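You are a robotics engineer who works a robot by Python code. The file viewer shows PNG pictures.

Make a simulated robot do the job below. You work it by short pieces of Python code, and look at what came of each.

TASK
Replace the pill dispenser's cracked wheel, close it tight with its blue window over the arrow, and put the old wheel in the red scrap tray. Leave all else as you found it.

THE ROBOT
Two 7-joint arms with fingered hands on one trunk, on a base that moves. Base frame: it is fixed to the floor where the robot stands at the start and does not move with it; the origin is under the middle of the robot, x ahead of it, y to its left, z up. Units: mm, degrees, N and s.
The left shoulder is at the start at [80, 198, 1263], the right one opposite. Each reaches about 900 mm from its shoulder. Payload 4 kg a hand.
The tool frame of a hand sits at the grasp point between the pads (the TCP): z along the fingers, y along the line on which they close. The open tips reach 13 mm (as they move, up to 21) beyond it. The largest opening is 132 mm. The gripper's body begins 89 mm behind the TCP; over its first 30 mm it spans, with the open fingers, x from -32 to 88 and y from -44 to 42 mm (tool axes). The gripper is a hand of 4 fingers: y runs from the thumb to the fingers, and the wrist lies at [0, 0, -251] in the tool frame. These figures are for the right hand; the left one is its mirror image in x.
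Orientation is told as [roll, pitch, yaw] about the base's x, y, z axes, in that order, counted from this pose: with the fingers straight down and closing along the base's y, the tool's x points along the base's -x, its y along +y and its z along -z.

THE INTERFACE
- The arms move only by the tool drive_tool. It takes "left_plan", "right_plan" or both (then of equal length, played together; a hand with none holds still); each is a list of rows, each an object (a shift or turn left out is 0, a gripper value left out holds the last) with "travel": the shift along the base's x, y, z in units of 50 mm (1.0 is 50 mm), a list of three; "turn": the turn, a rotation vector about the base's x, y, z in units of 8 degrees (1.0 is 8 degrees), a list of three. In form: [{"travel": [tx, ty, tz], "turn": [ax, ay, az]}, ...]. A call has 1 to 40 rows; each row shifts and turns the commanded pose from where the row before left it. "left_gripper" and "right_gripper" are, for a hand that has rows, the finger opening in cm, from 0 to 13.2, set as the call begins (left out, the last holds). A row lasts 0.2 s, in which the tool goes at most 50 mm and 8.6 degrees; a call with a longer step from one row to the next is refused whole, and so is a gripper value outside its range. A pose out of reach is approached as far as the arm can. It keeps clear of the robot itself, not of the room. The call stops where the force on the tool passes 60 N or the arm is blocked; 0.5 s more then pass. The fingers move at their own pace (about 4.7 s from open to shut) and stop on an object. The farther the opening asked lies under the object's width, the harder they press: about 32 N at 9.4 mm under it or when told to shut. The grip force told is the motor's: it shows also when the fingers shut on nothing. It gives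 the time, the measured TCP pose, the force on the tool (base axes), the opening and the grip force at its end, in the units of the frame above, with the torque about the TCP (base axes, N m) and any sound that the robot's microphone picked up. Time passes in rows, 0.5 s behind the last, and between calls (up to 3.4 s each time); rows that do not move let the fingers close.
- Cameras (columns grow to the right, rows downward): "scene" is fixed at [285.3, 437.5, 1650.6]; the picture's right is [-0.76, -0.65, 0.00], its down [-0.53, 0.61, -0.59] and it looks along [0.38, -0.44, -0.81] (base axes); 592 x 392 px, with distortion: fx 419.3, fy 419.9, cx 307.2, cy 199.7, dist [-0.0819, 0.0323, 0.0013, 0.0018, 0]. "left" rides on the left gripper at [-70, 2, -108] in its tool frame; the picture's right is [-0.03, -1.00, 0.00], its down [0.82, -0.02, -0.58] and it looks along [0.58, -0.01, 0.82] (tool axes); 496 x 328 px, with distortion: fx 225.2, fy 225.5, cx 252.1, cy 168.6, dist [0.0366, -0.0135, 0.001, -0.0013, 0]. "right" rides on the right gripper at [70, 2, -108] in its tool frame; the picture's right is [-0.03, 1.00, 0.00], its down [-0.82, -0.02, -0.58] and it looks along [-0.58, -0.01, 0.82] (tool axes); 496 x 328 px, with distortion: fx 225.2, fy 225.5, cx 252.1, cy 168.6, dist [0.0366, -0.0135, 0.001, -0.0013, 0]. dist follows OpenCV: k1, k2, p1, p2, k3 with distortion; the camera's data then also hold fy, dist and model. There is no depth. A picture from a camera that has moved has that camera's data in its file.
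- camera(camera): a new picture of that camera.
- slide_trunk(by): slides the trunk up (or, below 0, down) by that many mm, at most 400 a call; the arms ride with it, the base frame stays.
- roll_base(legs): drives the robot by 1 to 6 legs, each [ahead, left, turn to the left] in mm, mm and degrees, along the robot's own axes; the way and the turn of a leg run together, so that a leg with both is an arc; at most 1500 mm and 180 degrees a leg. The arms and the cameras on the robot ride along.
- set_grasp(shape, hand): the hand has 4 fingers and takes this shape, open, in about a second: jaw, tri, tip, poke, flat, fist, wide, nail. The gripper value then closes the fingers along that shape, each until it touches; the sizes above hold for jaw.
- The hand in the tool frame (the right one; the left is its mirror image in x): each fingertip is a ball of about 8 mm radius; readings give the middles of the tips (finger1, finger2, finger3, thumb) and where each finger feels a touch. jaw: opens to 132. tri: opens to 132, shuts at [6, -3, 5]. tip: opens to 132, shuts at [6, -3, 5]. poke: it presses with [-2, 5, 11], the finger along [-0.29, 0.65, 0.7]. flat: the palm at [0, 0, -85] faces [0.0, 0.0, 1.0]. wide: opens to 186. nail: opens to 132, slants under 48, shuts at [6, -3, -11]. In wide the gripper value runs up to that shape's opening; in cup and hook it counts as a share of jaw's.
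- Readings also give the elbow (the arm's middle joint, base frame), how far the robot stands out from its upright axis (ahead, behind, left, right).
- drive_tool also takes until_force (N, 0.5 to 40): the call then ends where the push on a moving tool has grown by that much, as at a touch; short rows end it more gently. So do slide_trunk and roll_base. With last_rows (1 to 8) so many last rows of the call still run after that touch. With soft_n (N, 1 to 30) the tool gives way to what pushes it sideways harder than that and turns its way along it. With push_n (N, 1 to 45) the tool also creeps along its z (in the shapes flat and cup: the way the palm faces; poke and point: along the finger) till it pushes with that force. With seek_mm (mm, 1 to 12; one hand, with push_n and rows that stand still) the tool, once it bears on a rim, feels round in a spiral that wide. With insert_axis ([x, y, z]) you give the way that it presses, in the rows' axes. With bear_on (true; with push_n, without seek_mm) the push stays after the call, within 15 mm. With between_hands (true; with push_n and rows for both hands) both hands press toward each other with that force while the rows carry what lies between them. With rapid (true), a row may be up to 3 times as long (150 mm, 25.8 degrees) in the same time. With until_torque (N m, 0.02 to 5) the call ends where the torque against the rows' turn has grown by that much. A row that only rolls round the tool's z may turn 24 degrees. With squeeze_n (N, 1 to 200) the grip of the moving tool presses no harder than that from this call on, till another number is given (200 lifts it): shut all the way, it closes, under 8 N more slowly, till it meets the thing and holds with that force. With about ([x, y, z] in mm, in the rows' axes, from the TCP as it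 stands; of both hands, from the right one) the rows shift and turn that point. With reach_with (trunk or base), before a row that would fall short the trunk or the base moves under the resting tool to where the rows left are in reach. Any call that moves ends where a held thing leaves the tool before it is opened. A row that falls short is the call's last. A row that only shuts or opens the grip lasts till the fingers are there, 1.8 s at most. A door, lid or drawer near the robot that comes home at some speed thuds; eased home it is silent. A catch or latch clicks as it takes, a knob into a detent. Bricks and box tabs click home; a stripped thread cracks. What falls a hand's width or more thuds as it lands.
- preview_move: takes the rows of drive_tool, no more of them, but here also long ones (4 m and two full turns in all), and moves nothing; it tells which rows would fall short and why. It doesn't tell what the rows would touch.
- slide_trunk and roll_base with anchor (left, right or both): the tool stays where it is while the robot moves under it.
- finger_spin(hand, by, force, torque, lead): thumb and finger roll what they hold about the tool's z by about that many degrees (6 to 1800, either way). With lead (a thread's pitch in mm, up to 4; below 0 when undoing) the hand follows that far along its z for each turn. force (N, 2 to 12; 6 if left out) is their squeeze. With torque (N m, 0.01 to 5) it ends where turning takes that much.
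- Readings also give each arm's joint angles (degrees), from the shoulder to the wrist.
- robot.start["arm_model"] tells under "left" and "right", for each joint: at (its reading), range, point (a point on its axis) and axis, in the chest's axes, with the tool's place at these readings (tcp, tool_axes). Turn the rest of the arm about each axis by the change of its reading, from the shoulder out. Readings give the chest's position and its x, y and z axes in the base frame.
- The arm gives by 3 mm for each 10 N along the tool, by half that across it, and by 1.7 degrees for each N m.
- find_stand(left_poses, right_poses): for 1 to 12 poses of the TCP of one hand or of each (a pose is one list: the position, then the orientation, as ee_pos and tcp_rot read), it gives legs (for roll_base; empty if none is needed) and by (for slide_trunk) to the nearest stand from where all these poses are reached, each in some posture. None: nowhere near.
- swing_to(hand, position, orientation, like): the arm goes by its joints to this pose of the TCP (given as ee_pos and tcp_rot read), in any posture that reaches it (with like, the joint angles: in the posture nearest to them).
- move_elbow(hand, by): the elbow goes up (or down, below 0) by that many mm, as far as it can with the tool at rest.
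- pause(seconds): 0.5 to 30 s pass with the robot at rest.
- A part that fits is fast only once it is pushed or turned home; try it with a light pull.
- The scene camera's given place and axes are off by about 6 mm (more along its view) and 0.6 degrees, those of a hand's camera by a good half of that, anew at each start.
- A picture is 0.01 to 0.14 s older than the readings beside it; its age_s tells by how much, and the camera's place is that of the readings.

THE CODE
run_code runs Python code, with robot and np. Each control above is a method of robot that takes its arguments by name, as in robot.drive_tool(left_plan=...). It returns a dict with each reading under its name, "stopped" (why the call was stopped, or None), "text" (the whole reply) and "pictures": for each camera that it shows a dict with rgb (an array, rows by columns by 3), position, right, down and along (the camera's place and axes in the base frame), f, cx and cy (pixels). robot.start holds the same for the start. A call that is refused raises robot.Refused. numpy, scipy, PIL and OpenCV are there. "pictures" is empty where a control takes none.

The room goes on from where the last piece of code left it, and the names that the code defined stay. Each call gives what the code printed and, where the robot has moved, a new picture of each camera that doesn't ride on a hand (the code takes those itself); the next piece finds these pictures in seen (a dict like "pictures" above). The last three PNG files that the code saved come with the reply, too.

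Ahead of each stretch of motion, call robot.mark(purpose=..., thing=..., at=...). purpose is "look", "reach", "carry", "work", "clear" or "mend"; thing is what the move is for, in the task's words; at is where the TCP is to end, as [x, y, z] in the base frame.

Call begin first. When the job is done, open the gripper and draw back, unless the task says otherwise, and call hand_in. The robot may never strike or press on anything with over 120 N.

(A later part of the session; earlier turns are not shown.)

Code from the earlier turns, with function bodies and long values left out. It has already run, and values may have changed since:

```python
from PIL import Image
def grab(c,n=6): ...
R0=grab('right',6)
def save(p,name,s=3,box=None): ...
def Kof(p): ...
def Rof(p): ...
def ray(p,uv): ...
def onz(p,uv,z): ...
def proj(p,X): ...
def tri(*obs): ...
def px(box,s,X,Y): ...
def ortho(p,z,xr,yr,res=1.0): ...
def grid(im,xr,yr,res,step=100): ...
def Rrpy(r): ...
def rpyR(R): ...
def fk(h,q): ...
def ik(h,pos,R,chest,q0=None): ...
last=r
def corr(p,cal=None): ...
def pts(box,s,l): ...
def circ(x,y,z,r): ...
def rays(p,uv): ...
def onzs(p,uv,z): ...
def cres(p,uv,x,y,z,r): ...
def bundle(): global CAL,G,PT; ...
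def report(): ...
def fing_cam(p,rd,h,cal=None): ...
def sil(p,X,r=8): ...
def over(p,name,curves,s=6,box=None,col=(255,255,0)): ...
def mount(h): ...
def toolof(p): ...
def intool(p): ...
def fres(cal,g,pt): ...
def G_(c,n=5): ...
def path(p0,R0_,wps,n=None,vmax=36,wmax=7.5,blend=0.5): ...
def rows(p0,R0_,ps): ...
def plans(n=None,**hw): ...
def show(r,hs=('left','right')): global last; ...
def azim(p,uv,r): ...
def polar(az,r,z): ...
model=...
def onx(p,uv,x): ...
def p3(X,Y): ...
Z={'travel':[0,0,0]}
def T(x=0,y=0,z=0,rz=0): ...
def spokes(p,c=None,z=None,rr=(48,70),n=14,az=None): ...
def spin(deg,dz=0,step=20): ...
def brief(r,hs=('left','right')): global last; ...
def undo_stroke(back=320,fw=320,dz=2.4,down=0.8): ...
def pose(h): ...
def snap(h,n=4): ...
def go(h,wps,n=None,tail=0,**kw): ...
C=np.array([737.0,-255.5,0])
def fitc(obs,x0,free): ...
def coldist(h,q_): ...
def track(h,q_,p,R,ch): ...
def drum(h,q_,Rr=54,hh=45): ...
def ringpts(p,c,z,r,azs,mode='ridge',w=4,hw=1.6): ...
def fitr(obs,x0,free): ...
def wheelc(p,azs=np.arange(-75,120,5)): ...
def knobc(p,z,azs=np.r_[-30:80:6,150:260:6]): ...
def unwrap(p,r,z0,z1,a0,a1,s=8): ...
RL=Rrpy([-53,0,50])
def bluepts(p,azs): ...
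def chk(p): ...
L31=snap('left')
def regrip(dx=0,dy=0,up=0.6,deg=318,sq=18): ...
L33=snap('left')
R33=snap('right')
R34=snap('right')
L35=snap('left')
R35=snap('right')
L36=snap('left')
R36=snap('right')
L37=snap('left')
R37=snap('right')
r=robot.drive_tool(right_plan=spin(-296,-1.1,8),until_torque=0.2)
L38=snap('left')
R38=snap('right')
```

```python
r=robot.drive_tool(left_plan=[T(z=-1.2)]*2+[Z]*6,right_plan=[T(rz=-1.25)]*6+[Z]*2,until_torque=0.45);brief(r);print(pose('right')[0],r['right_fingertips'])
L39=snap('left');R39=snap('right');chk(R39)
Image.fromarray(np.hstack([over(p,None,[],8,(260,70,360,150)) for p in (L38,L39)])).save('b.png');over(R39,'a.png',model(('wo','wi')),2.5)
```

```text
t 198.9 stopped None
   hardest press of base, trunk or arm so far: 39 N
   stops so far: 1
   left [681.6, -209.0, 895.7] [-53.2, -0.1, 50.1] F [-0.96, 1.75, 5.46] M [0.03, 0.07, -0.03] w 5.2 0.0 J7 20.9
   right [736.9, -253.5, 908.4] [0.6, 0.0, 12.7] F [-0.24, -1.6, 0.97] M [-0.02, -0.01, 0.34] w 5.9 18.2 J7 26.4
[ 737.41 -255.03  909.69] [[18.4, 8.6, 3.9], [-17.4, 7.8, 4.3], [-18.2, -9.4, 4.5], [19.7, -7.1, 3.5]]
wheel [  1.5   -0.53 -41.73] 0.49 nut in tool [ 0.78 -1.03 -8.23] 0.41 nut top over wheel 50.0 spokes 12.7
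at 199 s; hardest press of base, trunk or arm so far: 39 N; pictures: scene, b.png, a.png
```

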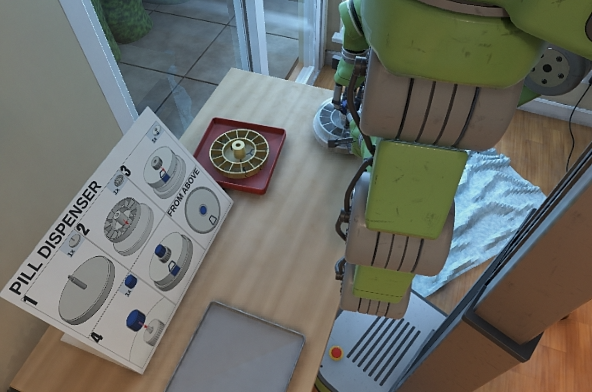

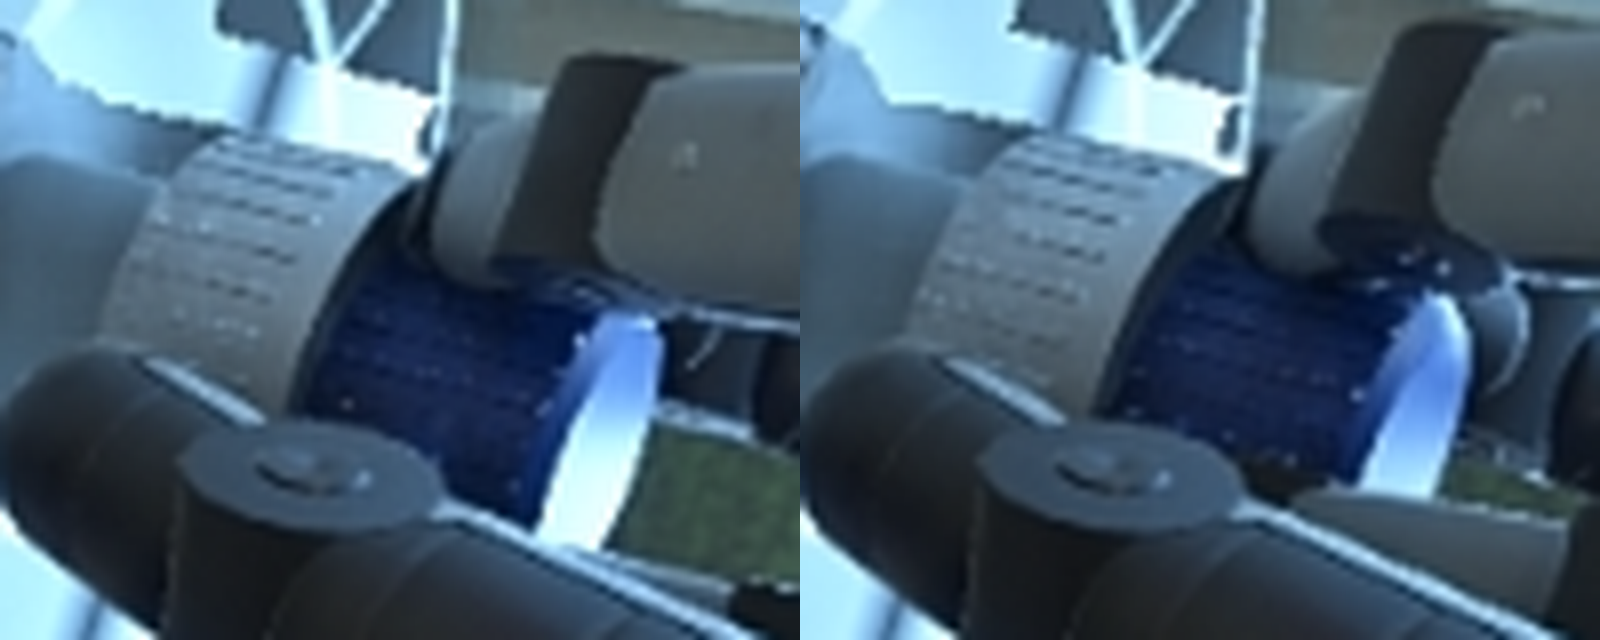

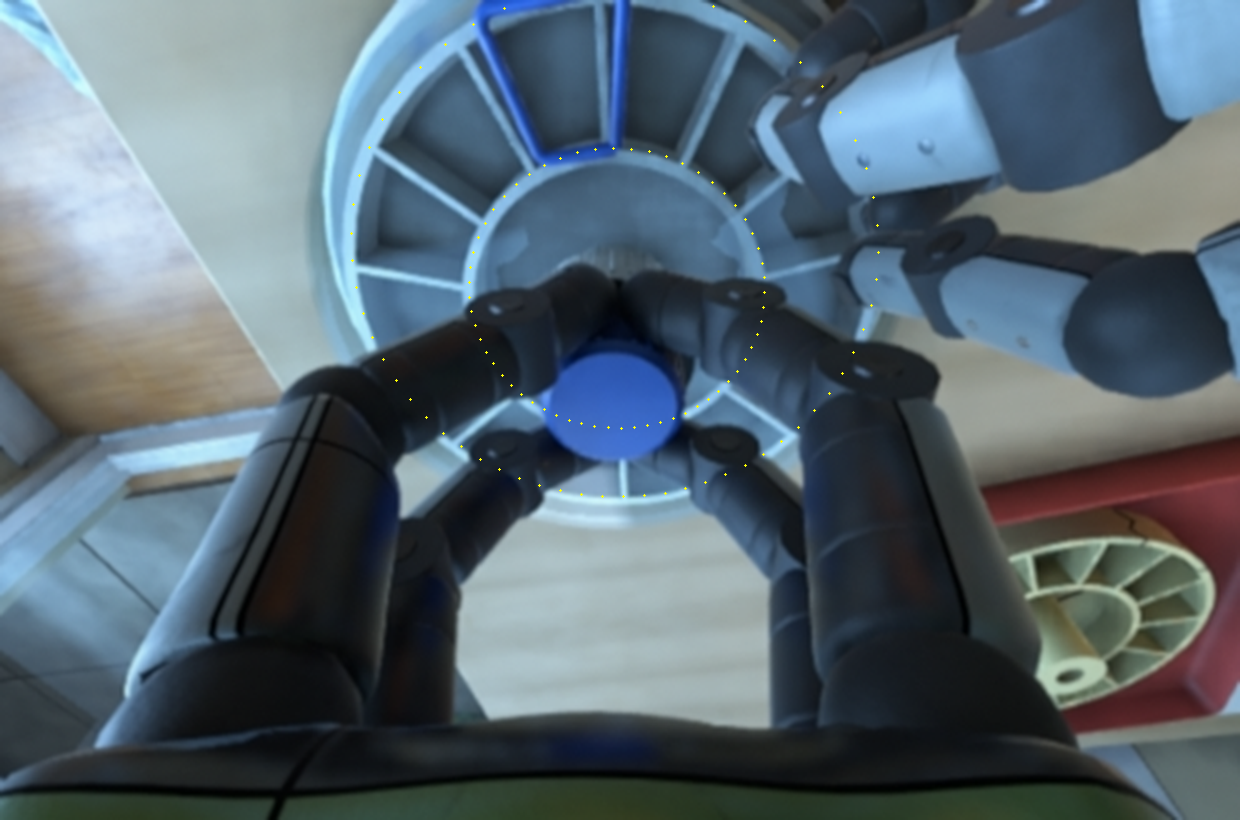

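```python
robot.mark(purpose='clear',thing="pill dispenser",at=[612,-475,980])
r=robot.drive_tool(right_plan=[Z],right_gripper=2.6);brief(r)
pl=plans(left=[(polar(140,80,920),RL,20),([635,-70,975],Rrpy([-20,0,45]))],right=[(C+[0,0,950],Rrpy([0,0,12.5]),20),([700,-360,970],Rrpy([0,0,28])),([612,-475,980],Rrpy([0,0,52]))])
pv=robot.preview_move(**pl)['text'];print(pv)
if 'every row is in reach' in pv:
    r=robot.drive_tool(**pl,left_gripper=8,right_gripper=9);brief(r)
    print(drum('right',r['right_joint angles']),drum('left',r['left_joint angles']))
    R40=snap('right',8);L40=snap('left')
    over(R40,'a.png',[],3);over(L40,'b.png',model(('wo','kt','nt')),3)
    Image.fromarray(np.vstack([unwrap(R0,83,843,872,160,240),unwrap(R0,90,820,843,160,240),unwrap(R40,83,843,872,160,240),unwrap(R40,90,820,843,160,240)])).save('c.png')
```

```text
t 200.2 stopped None
   hardest press of base, trunk or arm so far: 39 N
   stops so far: 1
   left [681.7, -209.0, 895.9] [-53.2, -0.2, 50.1] F [-0.47, 1.18, 5.48] M [0.03, 0.06, 0.04] w 5.5 0.0 J7 21.0
   right [736.0, -254.4, 907.8] [0.7, 0.2, 12.1] F [0.09, -0.07, 1.15] M [0.01, -0.05, 0.01] w 27.4 0.1 J7 27.0
every row is in reach
left fingertips at the last pose, as now bent (base frame): [[642.0, -51.0, 963.0], [616.0, -77.0, 963.0], [630.0, -91.0, 970.0], [656.0, -66.0, 970.0]]
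right fingertips at the last pose, as now bent (base frame): [[584.0, -476.0, 975.0], [606.0, -448.0, 975.0], [642.0, -476.0, 975.0], [616.0, -503.0, 975.0]]
t 202.1 stopped stopped in row 7 (left hand): the force on the tool passed its limit at 68 N (the readings are from after the stop) (hand on the other arm); the commanded pose is now the measured one
   hardest press of base, trunk or arm so far: 39 N
   stops so far: 2, the hardest at 68 N
   stopped in row 7 (left hand): the force on the tool passed its limit at 68 N (the readings are from after the stop) (hand on the other arm); the commanded pose is now the measured one
   left [651.9, -186.5, 936.6] [-44.1, -5.1, 41.6] F [-0.4, -0.5, 1.0] M [0.05, 0.0, 0.04] w 85.9 0.0 J7 -7.4
   right [722.9, -309.8, 966.5] [0.2, -0.2, 11.6] F [1.1, 3.9, -0.5] M [-0.46, 0.16, -0.01] w 97.1 0.0 J7 7.4
43 115
at 202 s; hardest force stop 68 N; hardest press of base, trunk or arm so far: 39 N; pictures: scene, a.png, b.png, c.png
```

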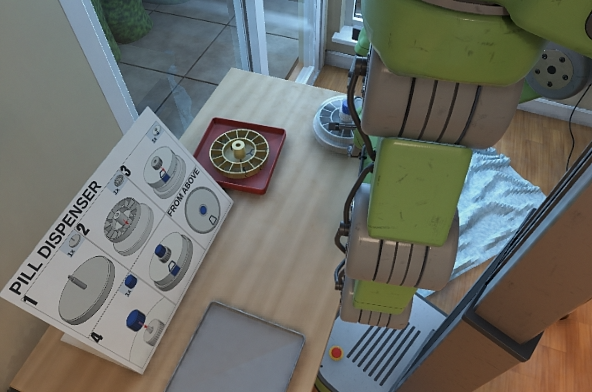

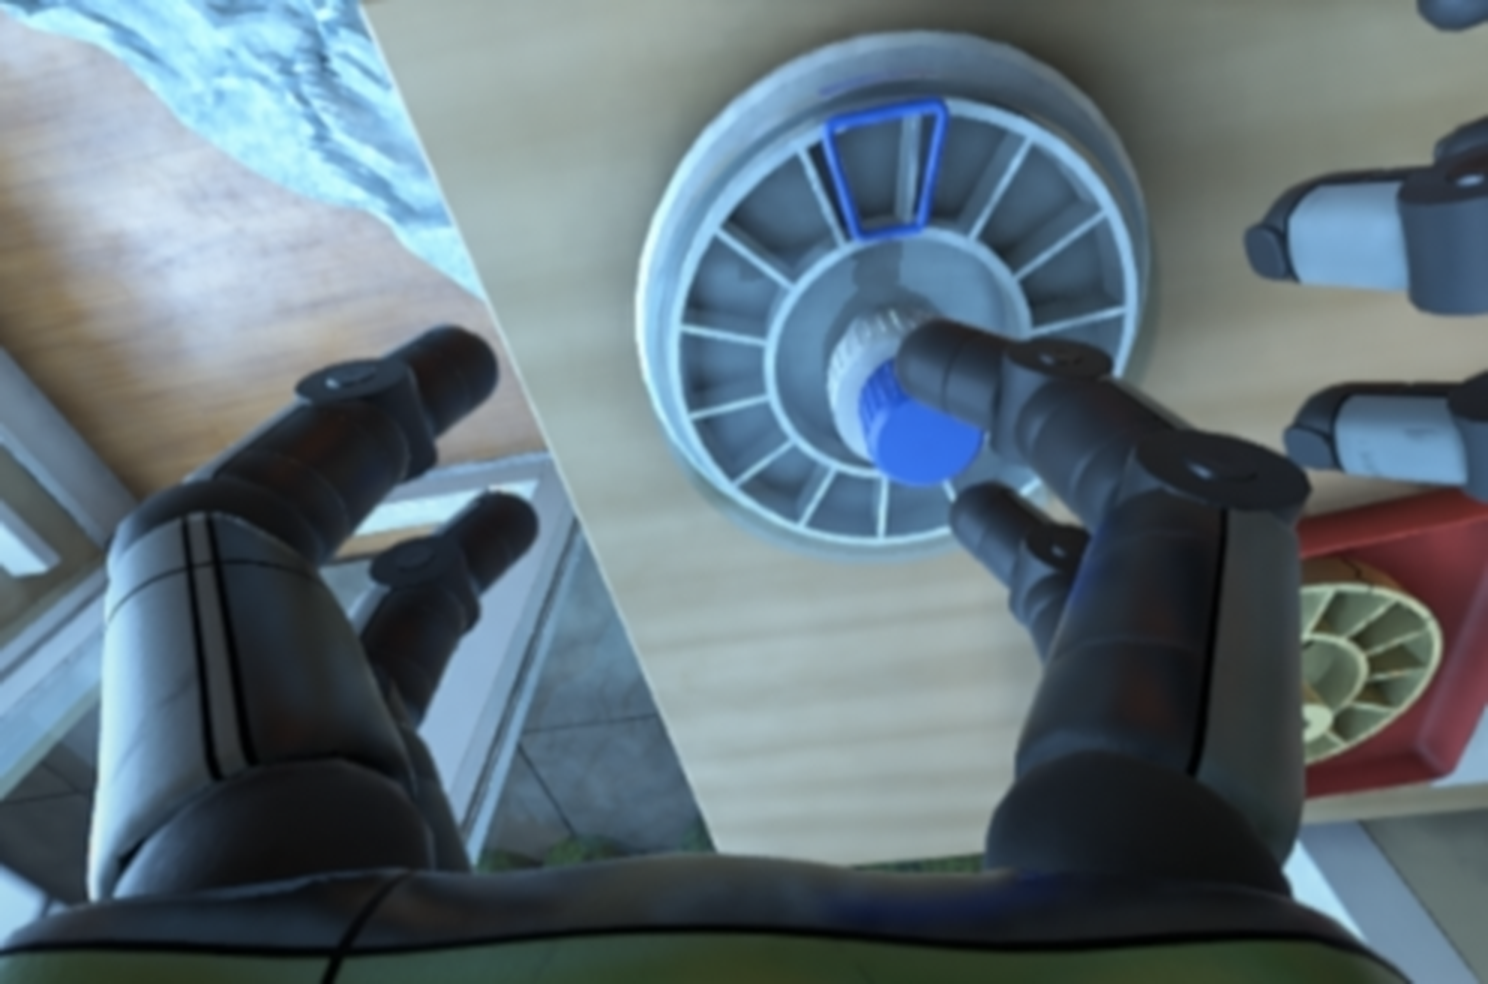

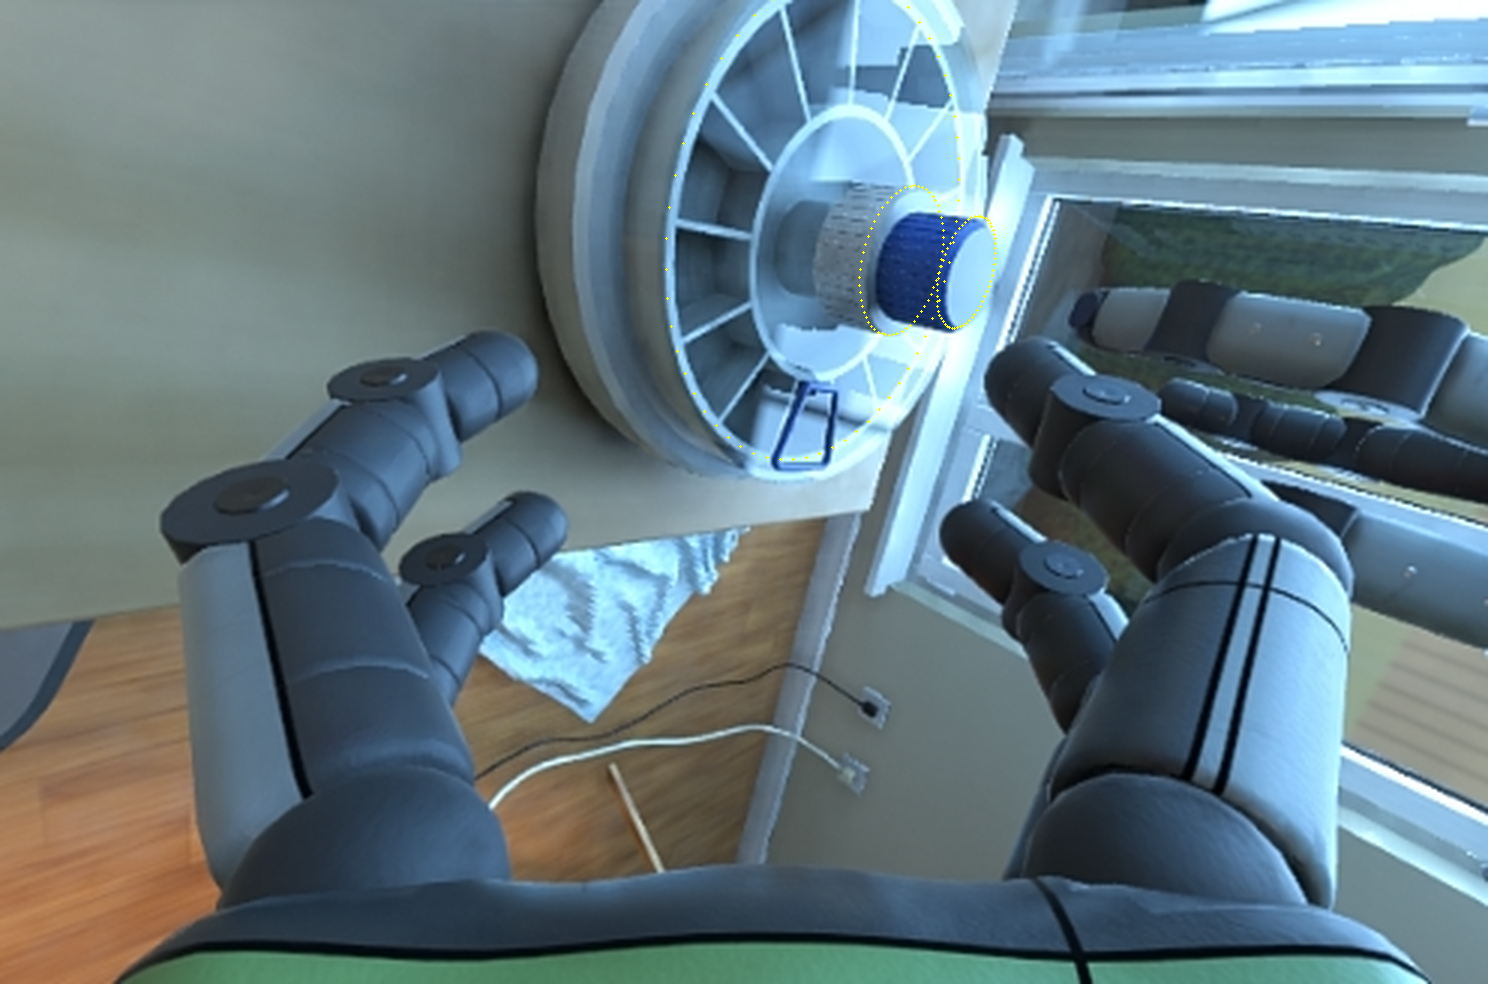

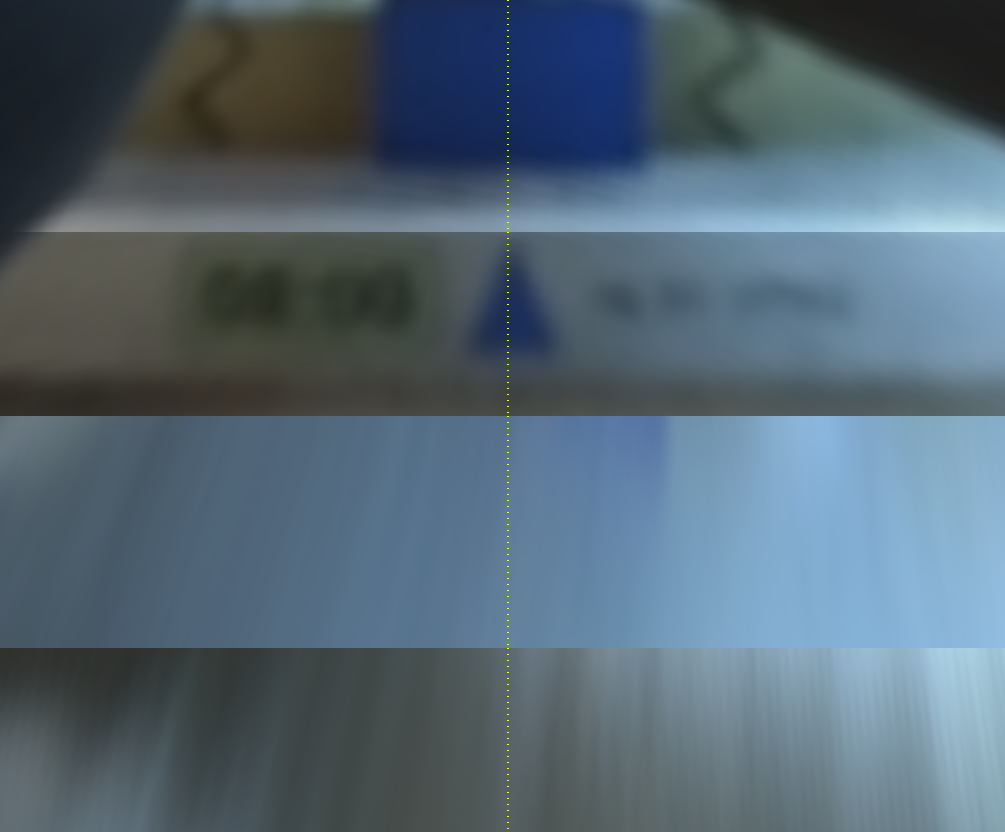

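```python
print(last['text'])
a_=fing_cam(None,last,'left');b_=fing_cam(None,last,'right');print(a_,b_,np.linalg.norm(a_[:,None]-b_[None],axis=2).min())
ch=np.array(last['chest position'])
print(fk('left',last['left_joint angles'])[2][3:]+ch,fk('right',last['right_joint angles'])[2][3:]+ch)
W=onzs(corr(R40),[p3(*x) for x in [(828,124),(941,106),(922,228),(861,235)]],873);w,e=wheelc(R40,np.arange(120,330,5));d=W.mean(0)-w;print(w,np.degrees(np.arctan2(d[1],d[0]))%360)
over(G_('right',1),'a.png',[],2);over(G_('left',1),'b.png',[],2)
```

```text
clock: 202.1
left_ee_pos: [651.9, -186.5, 936.6]
left_tcp_rot: [-44.1, -5.1, 41.6]
left_force: [-0.4, -0.5, 1.0]
left_wrist_torque: [0.05, 0.0, 0.04]
left_width: 85.9
left_gripper_force: 0.0
left_shape: jaw
left_fingertips: [[-17.7, 50.3, 4.5], [18.4, 49.8, 5.0], [17.5, -50.1, 5.2], [-19.2, -50.7, 5.1]]
left_joint angles: [-58.4, -21.9, 14.5, 106.8, 149.1, 66.5, -7.4]
left_elbow: [359.8, 195.3, 1100.0]
right_ee_pos: [722.9, -309.8, 966.5]
right_tcp_rot: [0.2, -0.2, 11.6]
right_force: [1.1, 3.9, -0.5]
right_wrist_torque: [-0.46, 0.16, -0.01]
right_width: 97.1
right_gripper_force: 0.0
right_shape: jaw
right_fingertips: [[17.5, 49.2, 3.8], [-17.5, 52.8, 5.0], [-18.4, -52.6, 6.0], [17.3, -53.4, 6.0]]
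right_joint angles: [11.9, -21.2, 46.9, 86.5, 120.9, 146.9, 7.4]
right_elbow: [432.8, -249.1, 1136.6]
left joints allow a turn about the tool's z of: [170.0, -170.0]
right joints allow a turn about the tool's z of: [180.0, -190.0]
trunk travel left (down, up): [-839.0, 1.0]
robot x, y, heading: [309.0, -39.1, 0.1]
stands out: [471.0, 275.0, 331.0, 346.0]
chest position: [309.2, -44.1, 1428.0]
chest axes: [[1.0, 0.0016, -0.0009], [-0.0016, 1.0, 0.0013], [0.0009, -0.0013, 1.0]]
hardest press of base, trunk or arm so far: 39 N
stops so far: 2, the hardest at 68 N
stopped in row 7 (left hand): the force on the tool passed its limit at 68 N (the readings are from after the stop) (hand on the other arm); the commanded pose is now the measured one
[[ 645.72 -147.87  900.09]
 [ 619.3  -172.27  896.87]
 [ 663.09 -229.52  966.05]
 [ 690.63 -205.55  969.8 ]] [[ 695.87 -265.11  962.81]
 [ 729.44 -254.54  961.75]
 [ 751.52 -357.6   960.38]
 [ 716.71 -365.56  960.25]] 48.498755907845414
[[ 362.54  195.47 1100.95]
 [ 416.04  108.38 1081.51]
 [ 523.25  -65.92 1115.62]
 [ 559.03  -99.51 1065.69]] [[ 431.47 -250.13 1136.11]
 [ 533.21 -271.59 1139.83]
 [ 721.08 -311.11 1218.52]
 [ 721.25 -310.98 1148.52]]
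[ 738.67 -256.05  866.5 ] 201.14146262528743
at 202 s; hardest press of base, trunk or arm so far: 39 N; pictures: a.png, b.png
```

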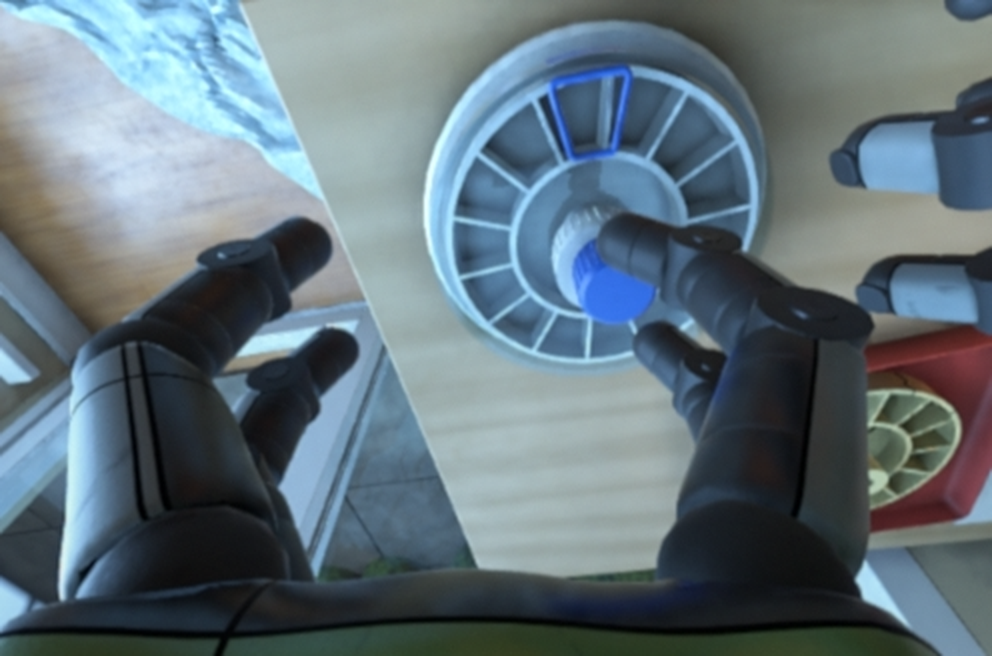

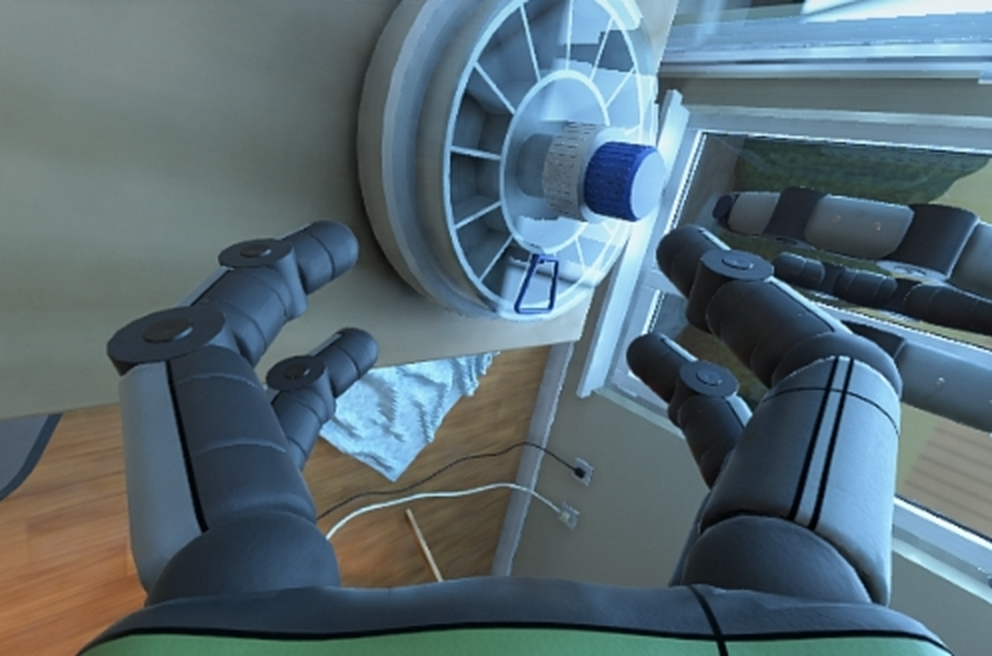

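```python
robot.mark(purpose='clear',thing="pill dispenser",at=[615,-480,975])
pl=plans(n=9,left=[([640,-70,975],Rrpy([-22,0,42]))],right=[([690,-390,972],Rrpy([0,0,28])),([615,-480,975],Rrpy([0,0,52]))])
pv=robot.preview_move(**pl)['text'];print(pv)
if 'every row is in reach' in pv:
    r=robot.drive_tool(**pl);brief(r)
    print(drum('right',r['right_joint angles']),coldist('left',r['left_joint angles']))
    R41=snap('right',8);L41=snap('left')
    over(R41,'a.png',model(('wo','nt')),3);over(L41,'b.png',model(('wo','kt','nt')),3)
    Image.fromarray(np.vstack([unwrap(R0,83,843,872,160,240),unwrap(R0,90,820,843,160,240),unwrap(R41,83,843,872,160,240),unwrap(R41,90,820,843,160,240)])).save('c.png')
```

```text
every row is in reach
left fingertips at the last pose, as now bent (base frame): [[621.0, -24.0, 951.0], [597.0, -50.0, 952.0], [661.0, -112.0, 989.0], [690.0, -89.0, 990.0]]
right fingertips at the last pose, as now bent (base frame): [[575.0, -475.0, 972.0], [580.0, -434.0, 970.0], [667.0, -493.0, 968.0], [647.0, -523.0, 968.0]]
t 204.4 stopped None
   hardest press of base, trunk or arm so far: 39 N
   stops so far: 2, the hardest at 68 N
   left [641.7, -69.2, 977.1] [-22.5, 1.5, 45.3] F [0.1, -0.1, 0.0] M [0.0, 0.0, 0.0] w 85.0 0.1 J7 -41.7
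   right [612.7, -477.3, 974.5] [0.3, -0.7, 55.9] F [-0.5, -0.1, 0.3] M [-0.02, 0.02, 0.01] w 88.0 0.1 J7 -67.5
18 [143. 145.]
at 204 s; hardest press of base, trunk or arm so far: 39 N; pictures: scene, a.png, b.png, c.png
```

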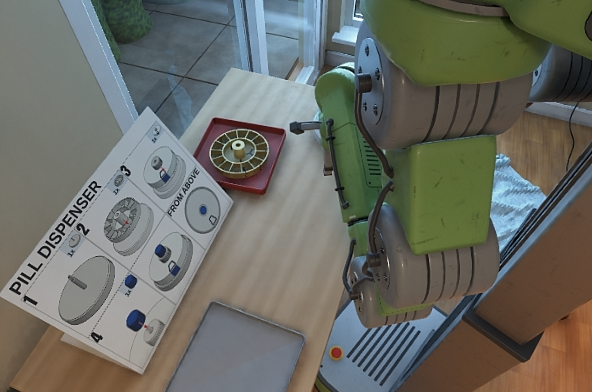

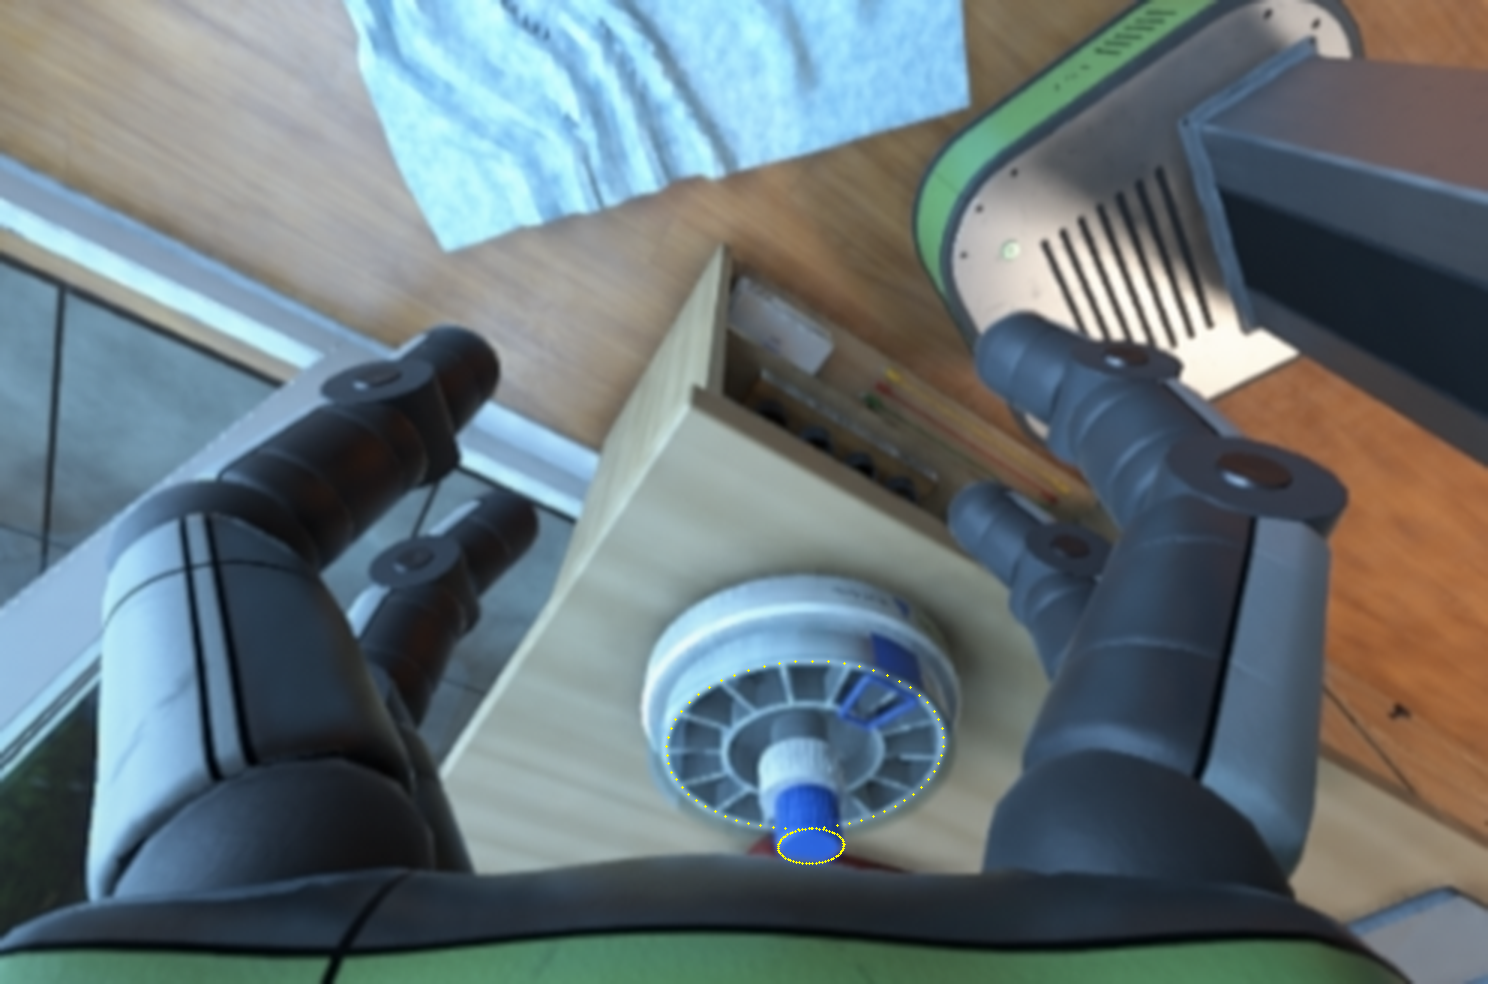

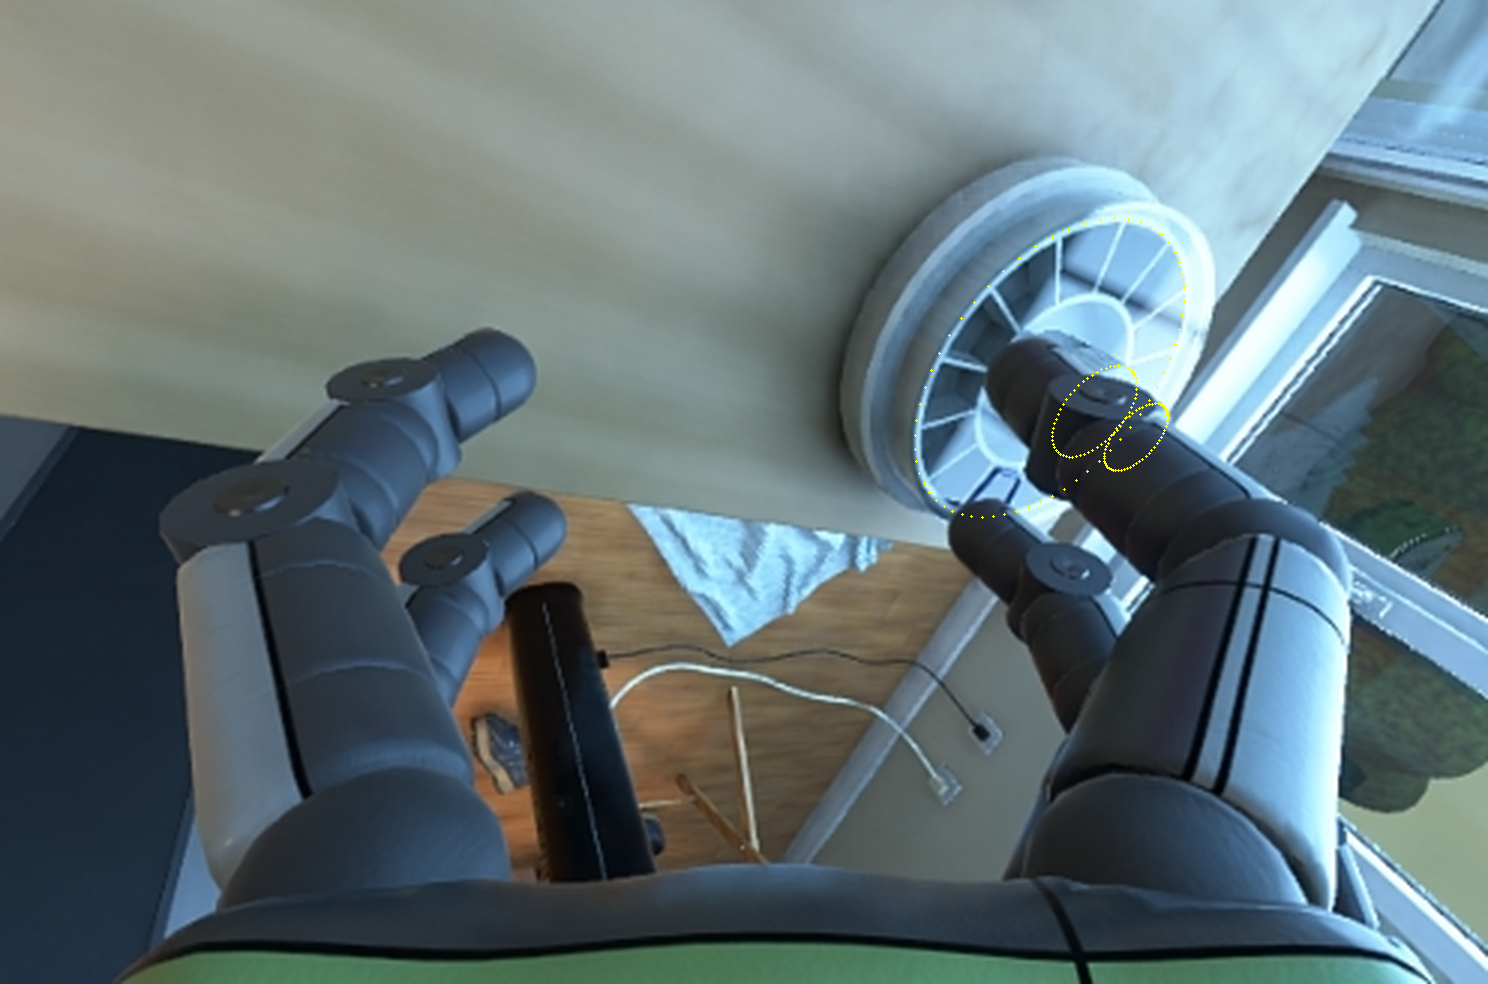

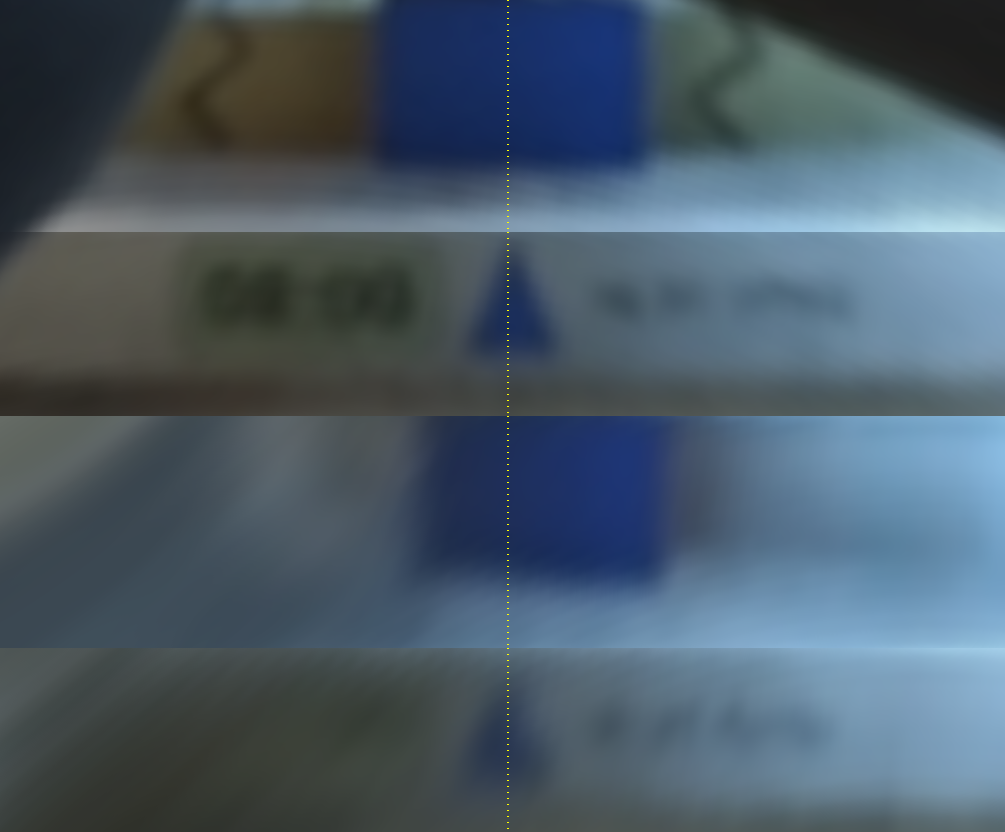

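Request:
hand_in()

```text
Handed in.
```

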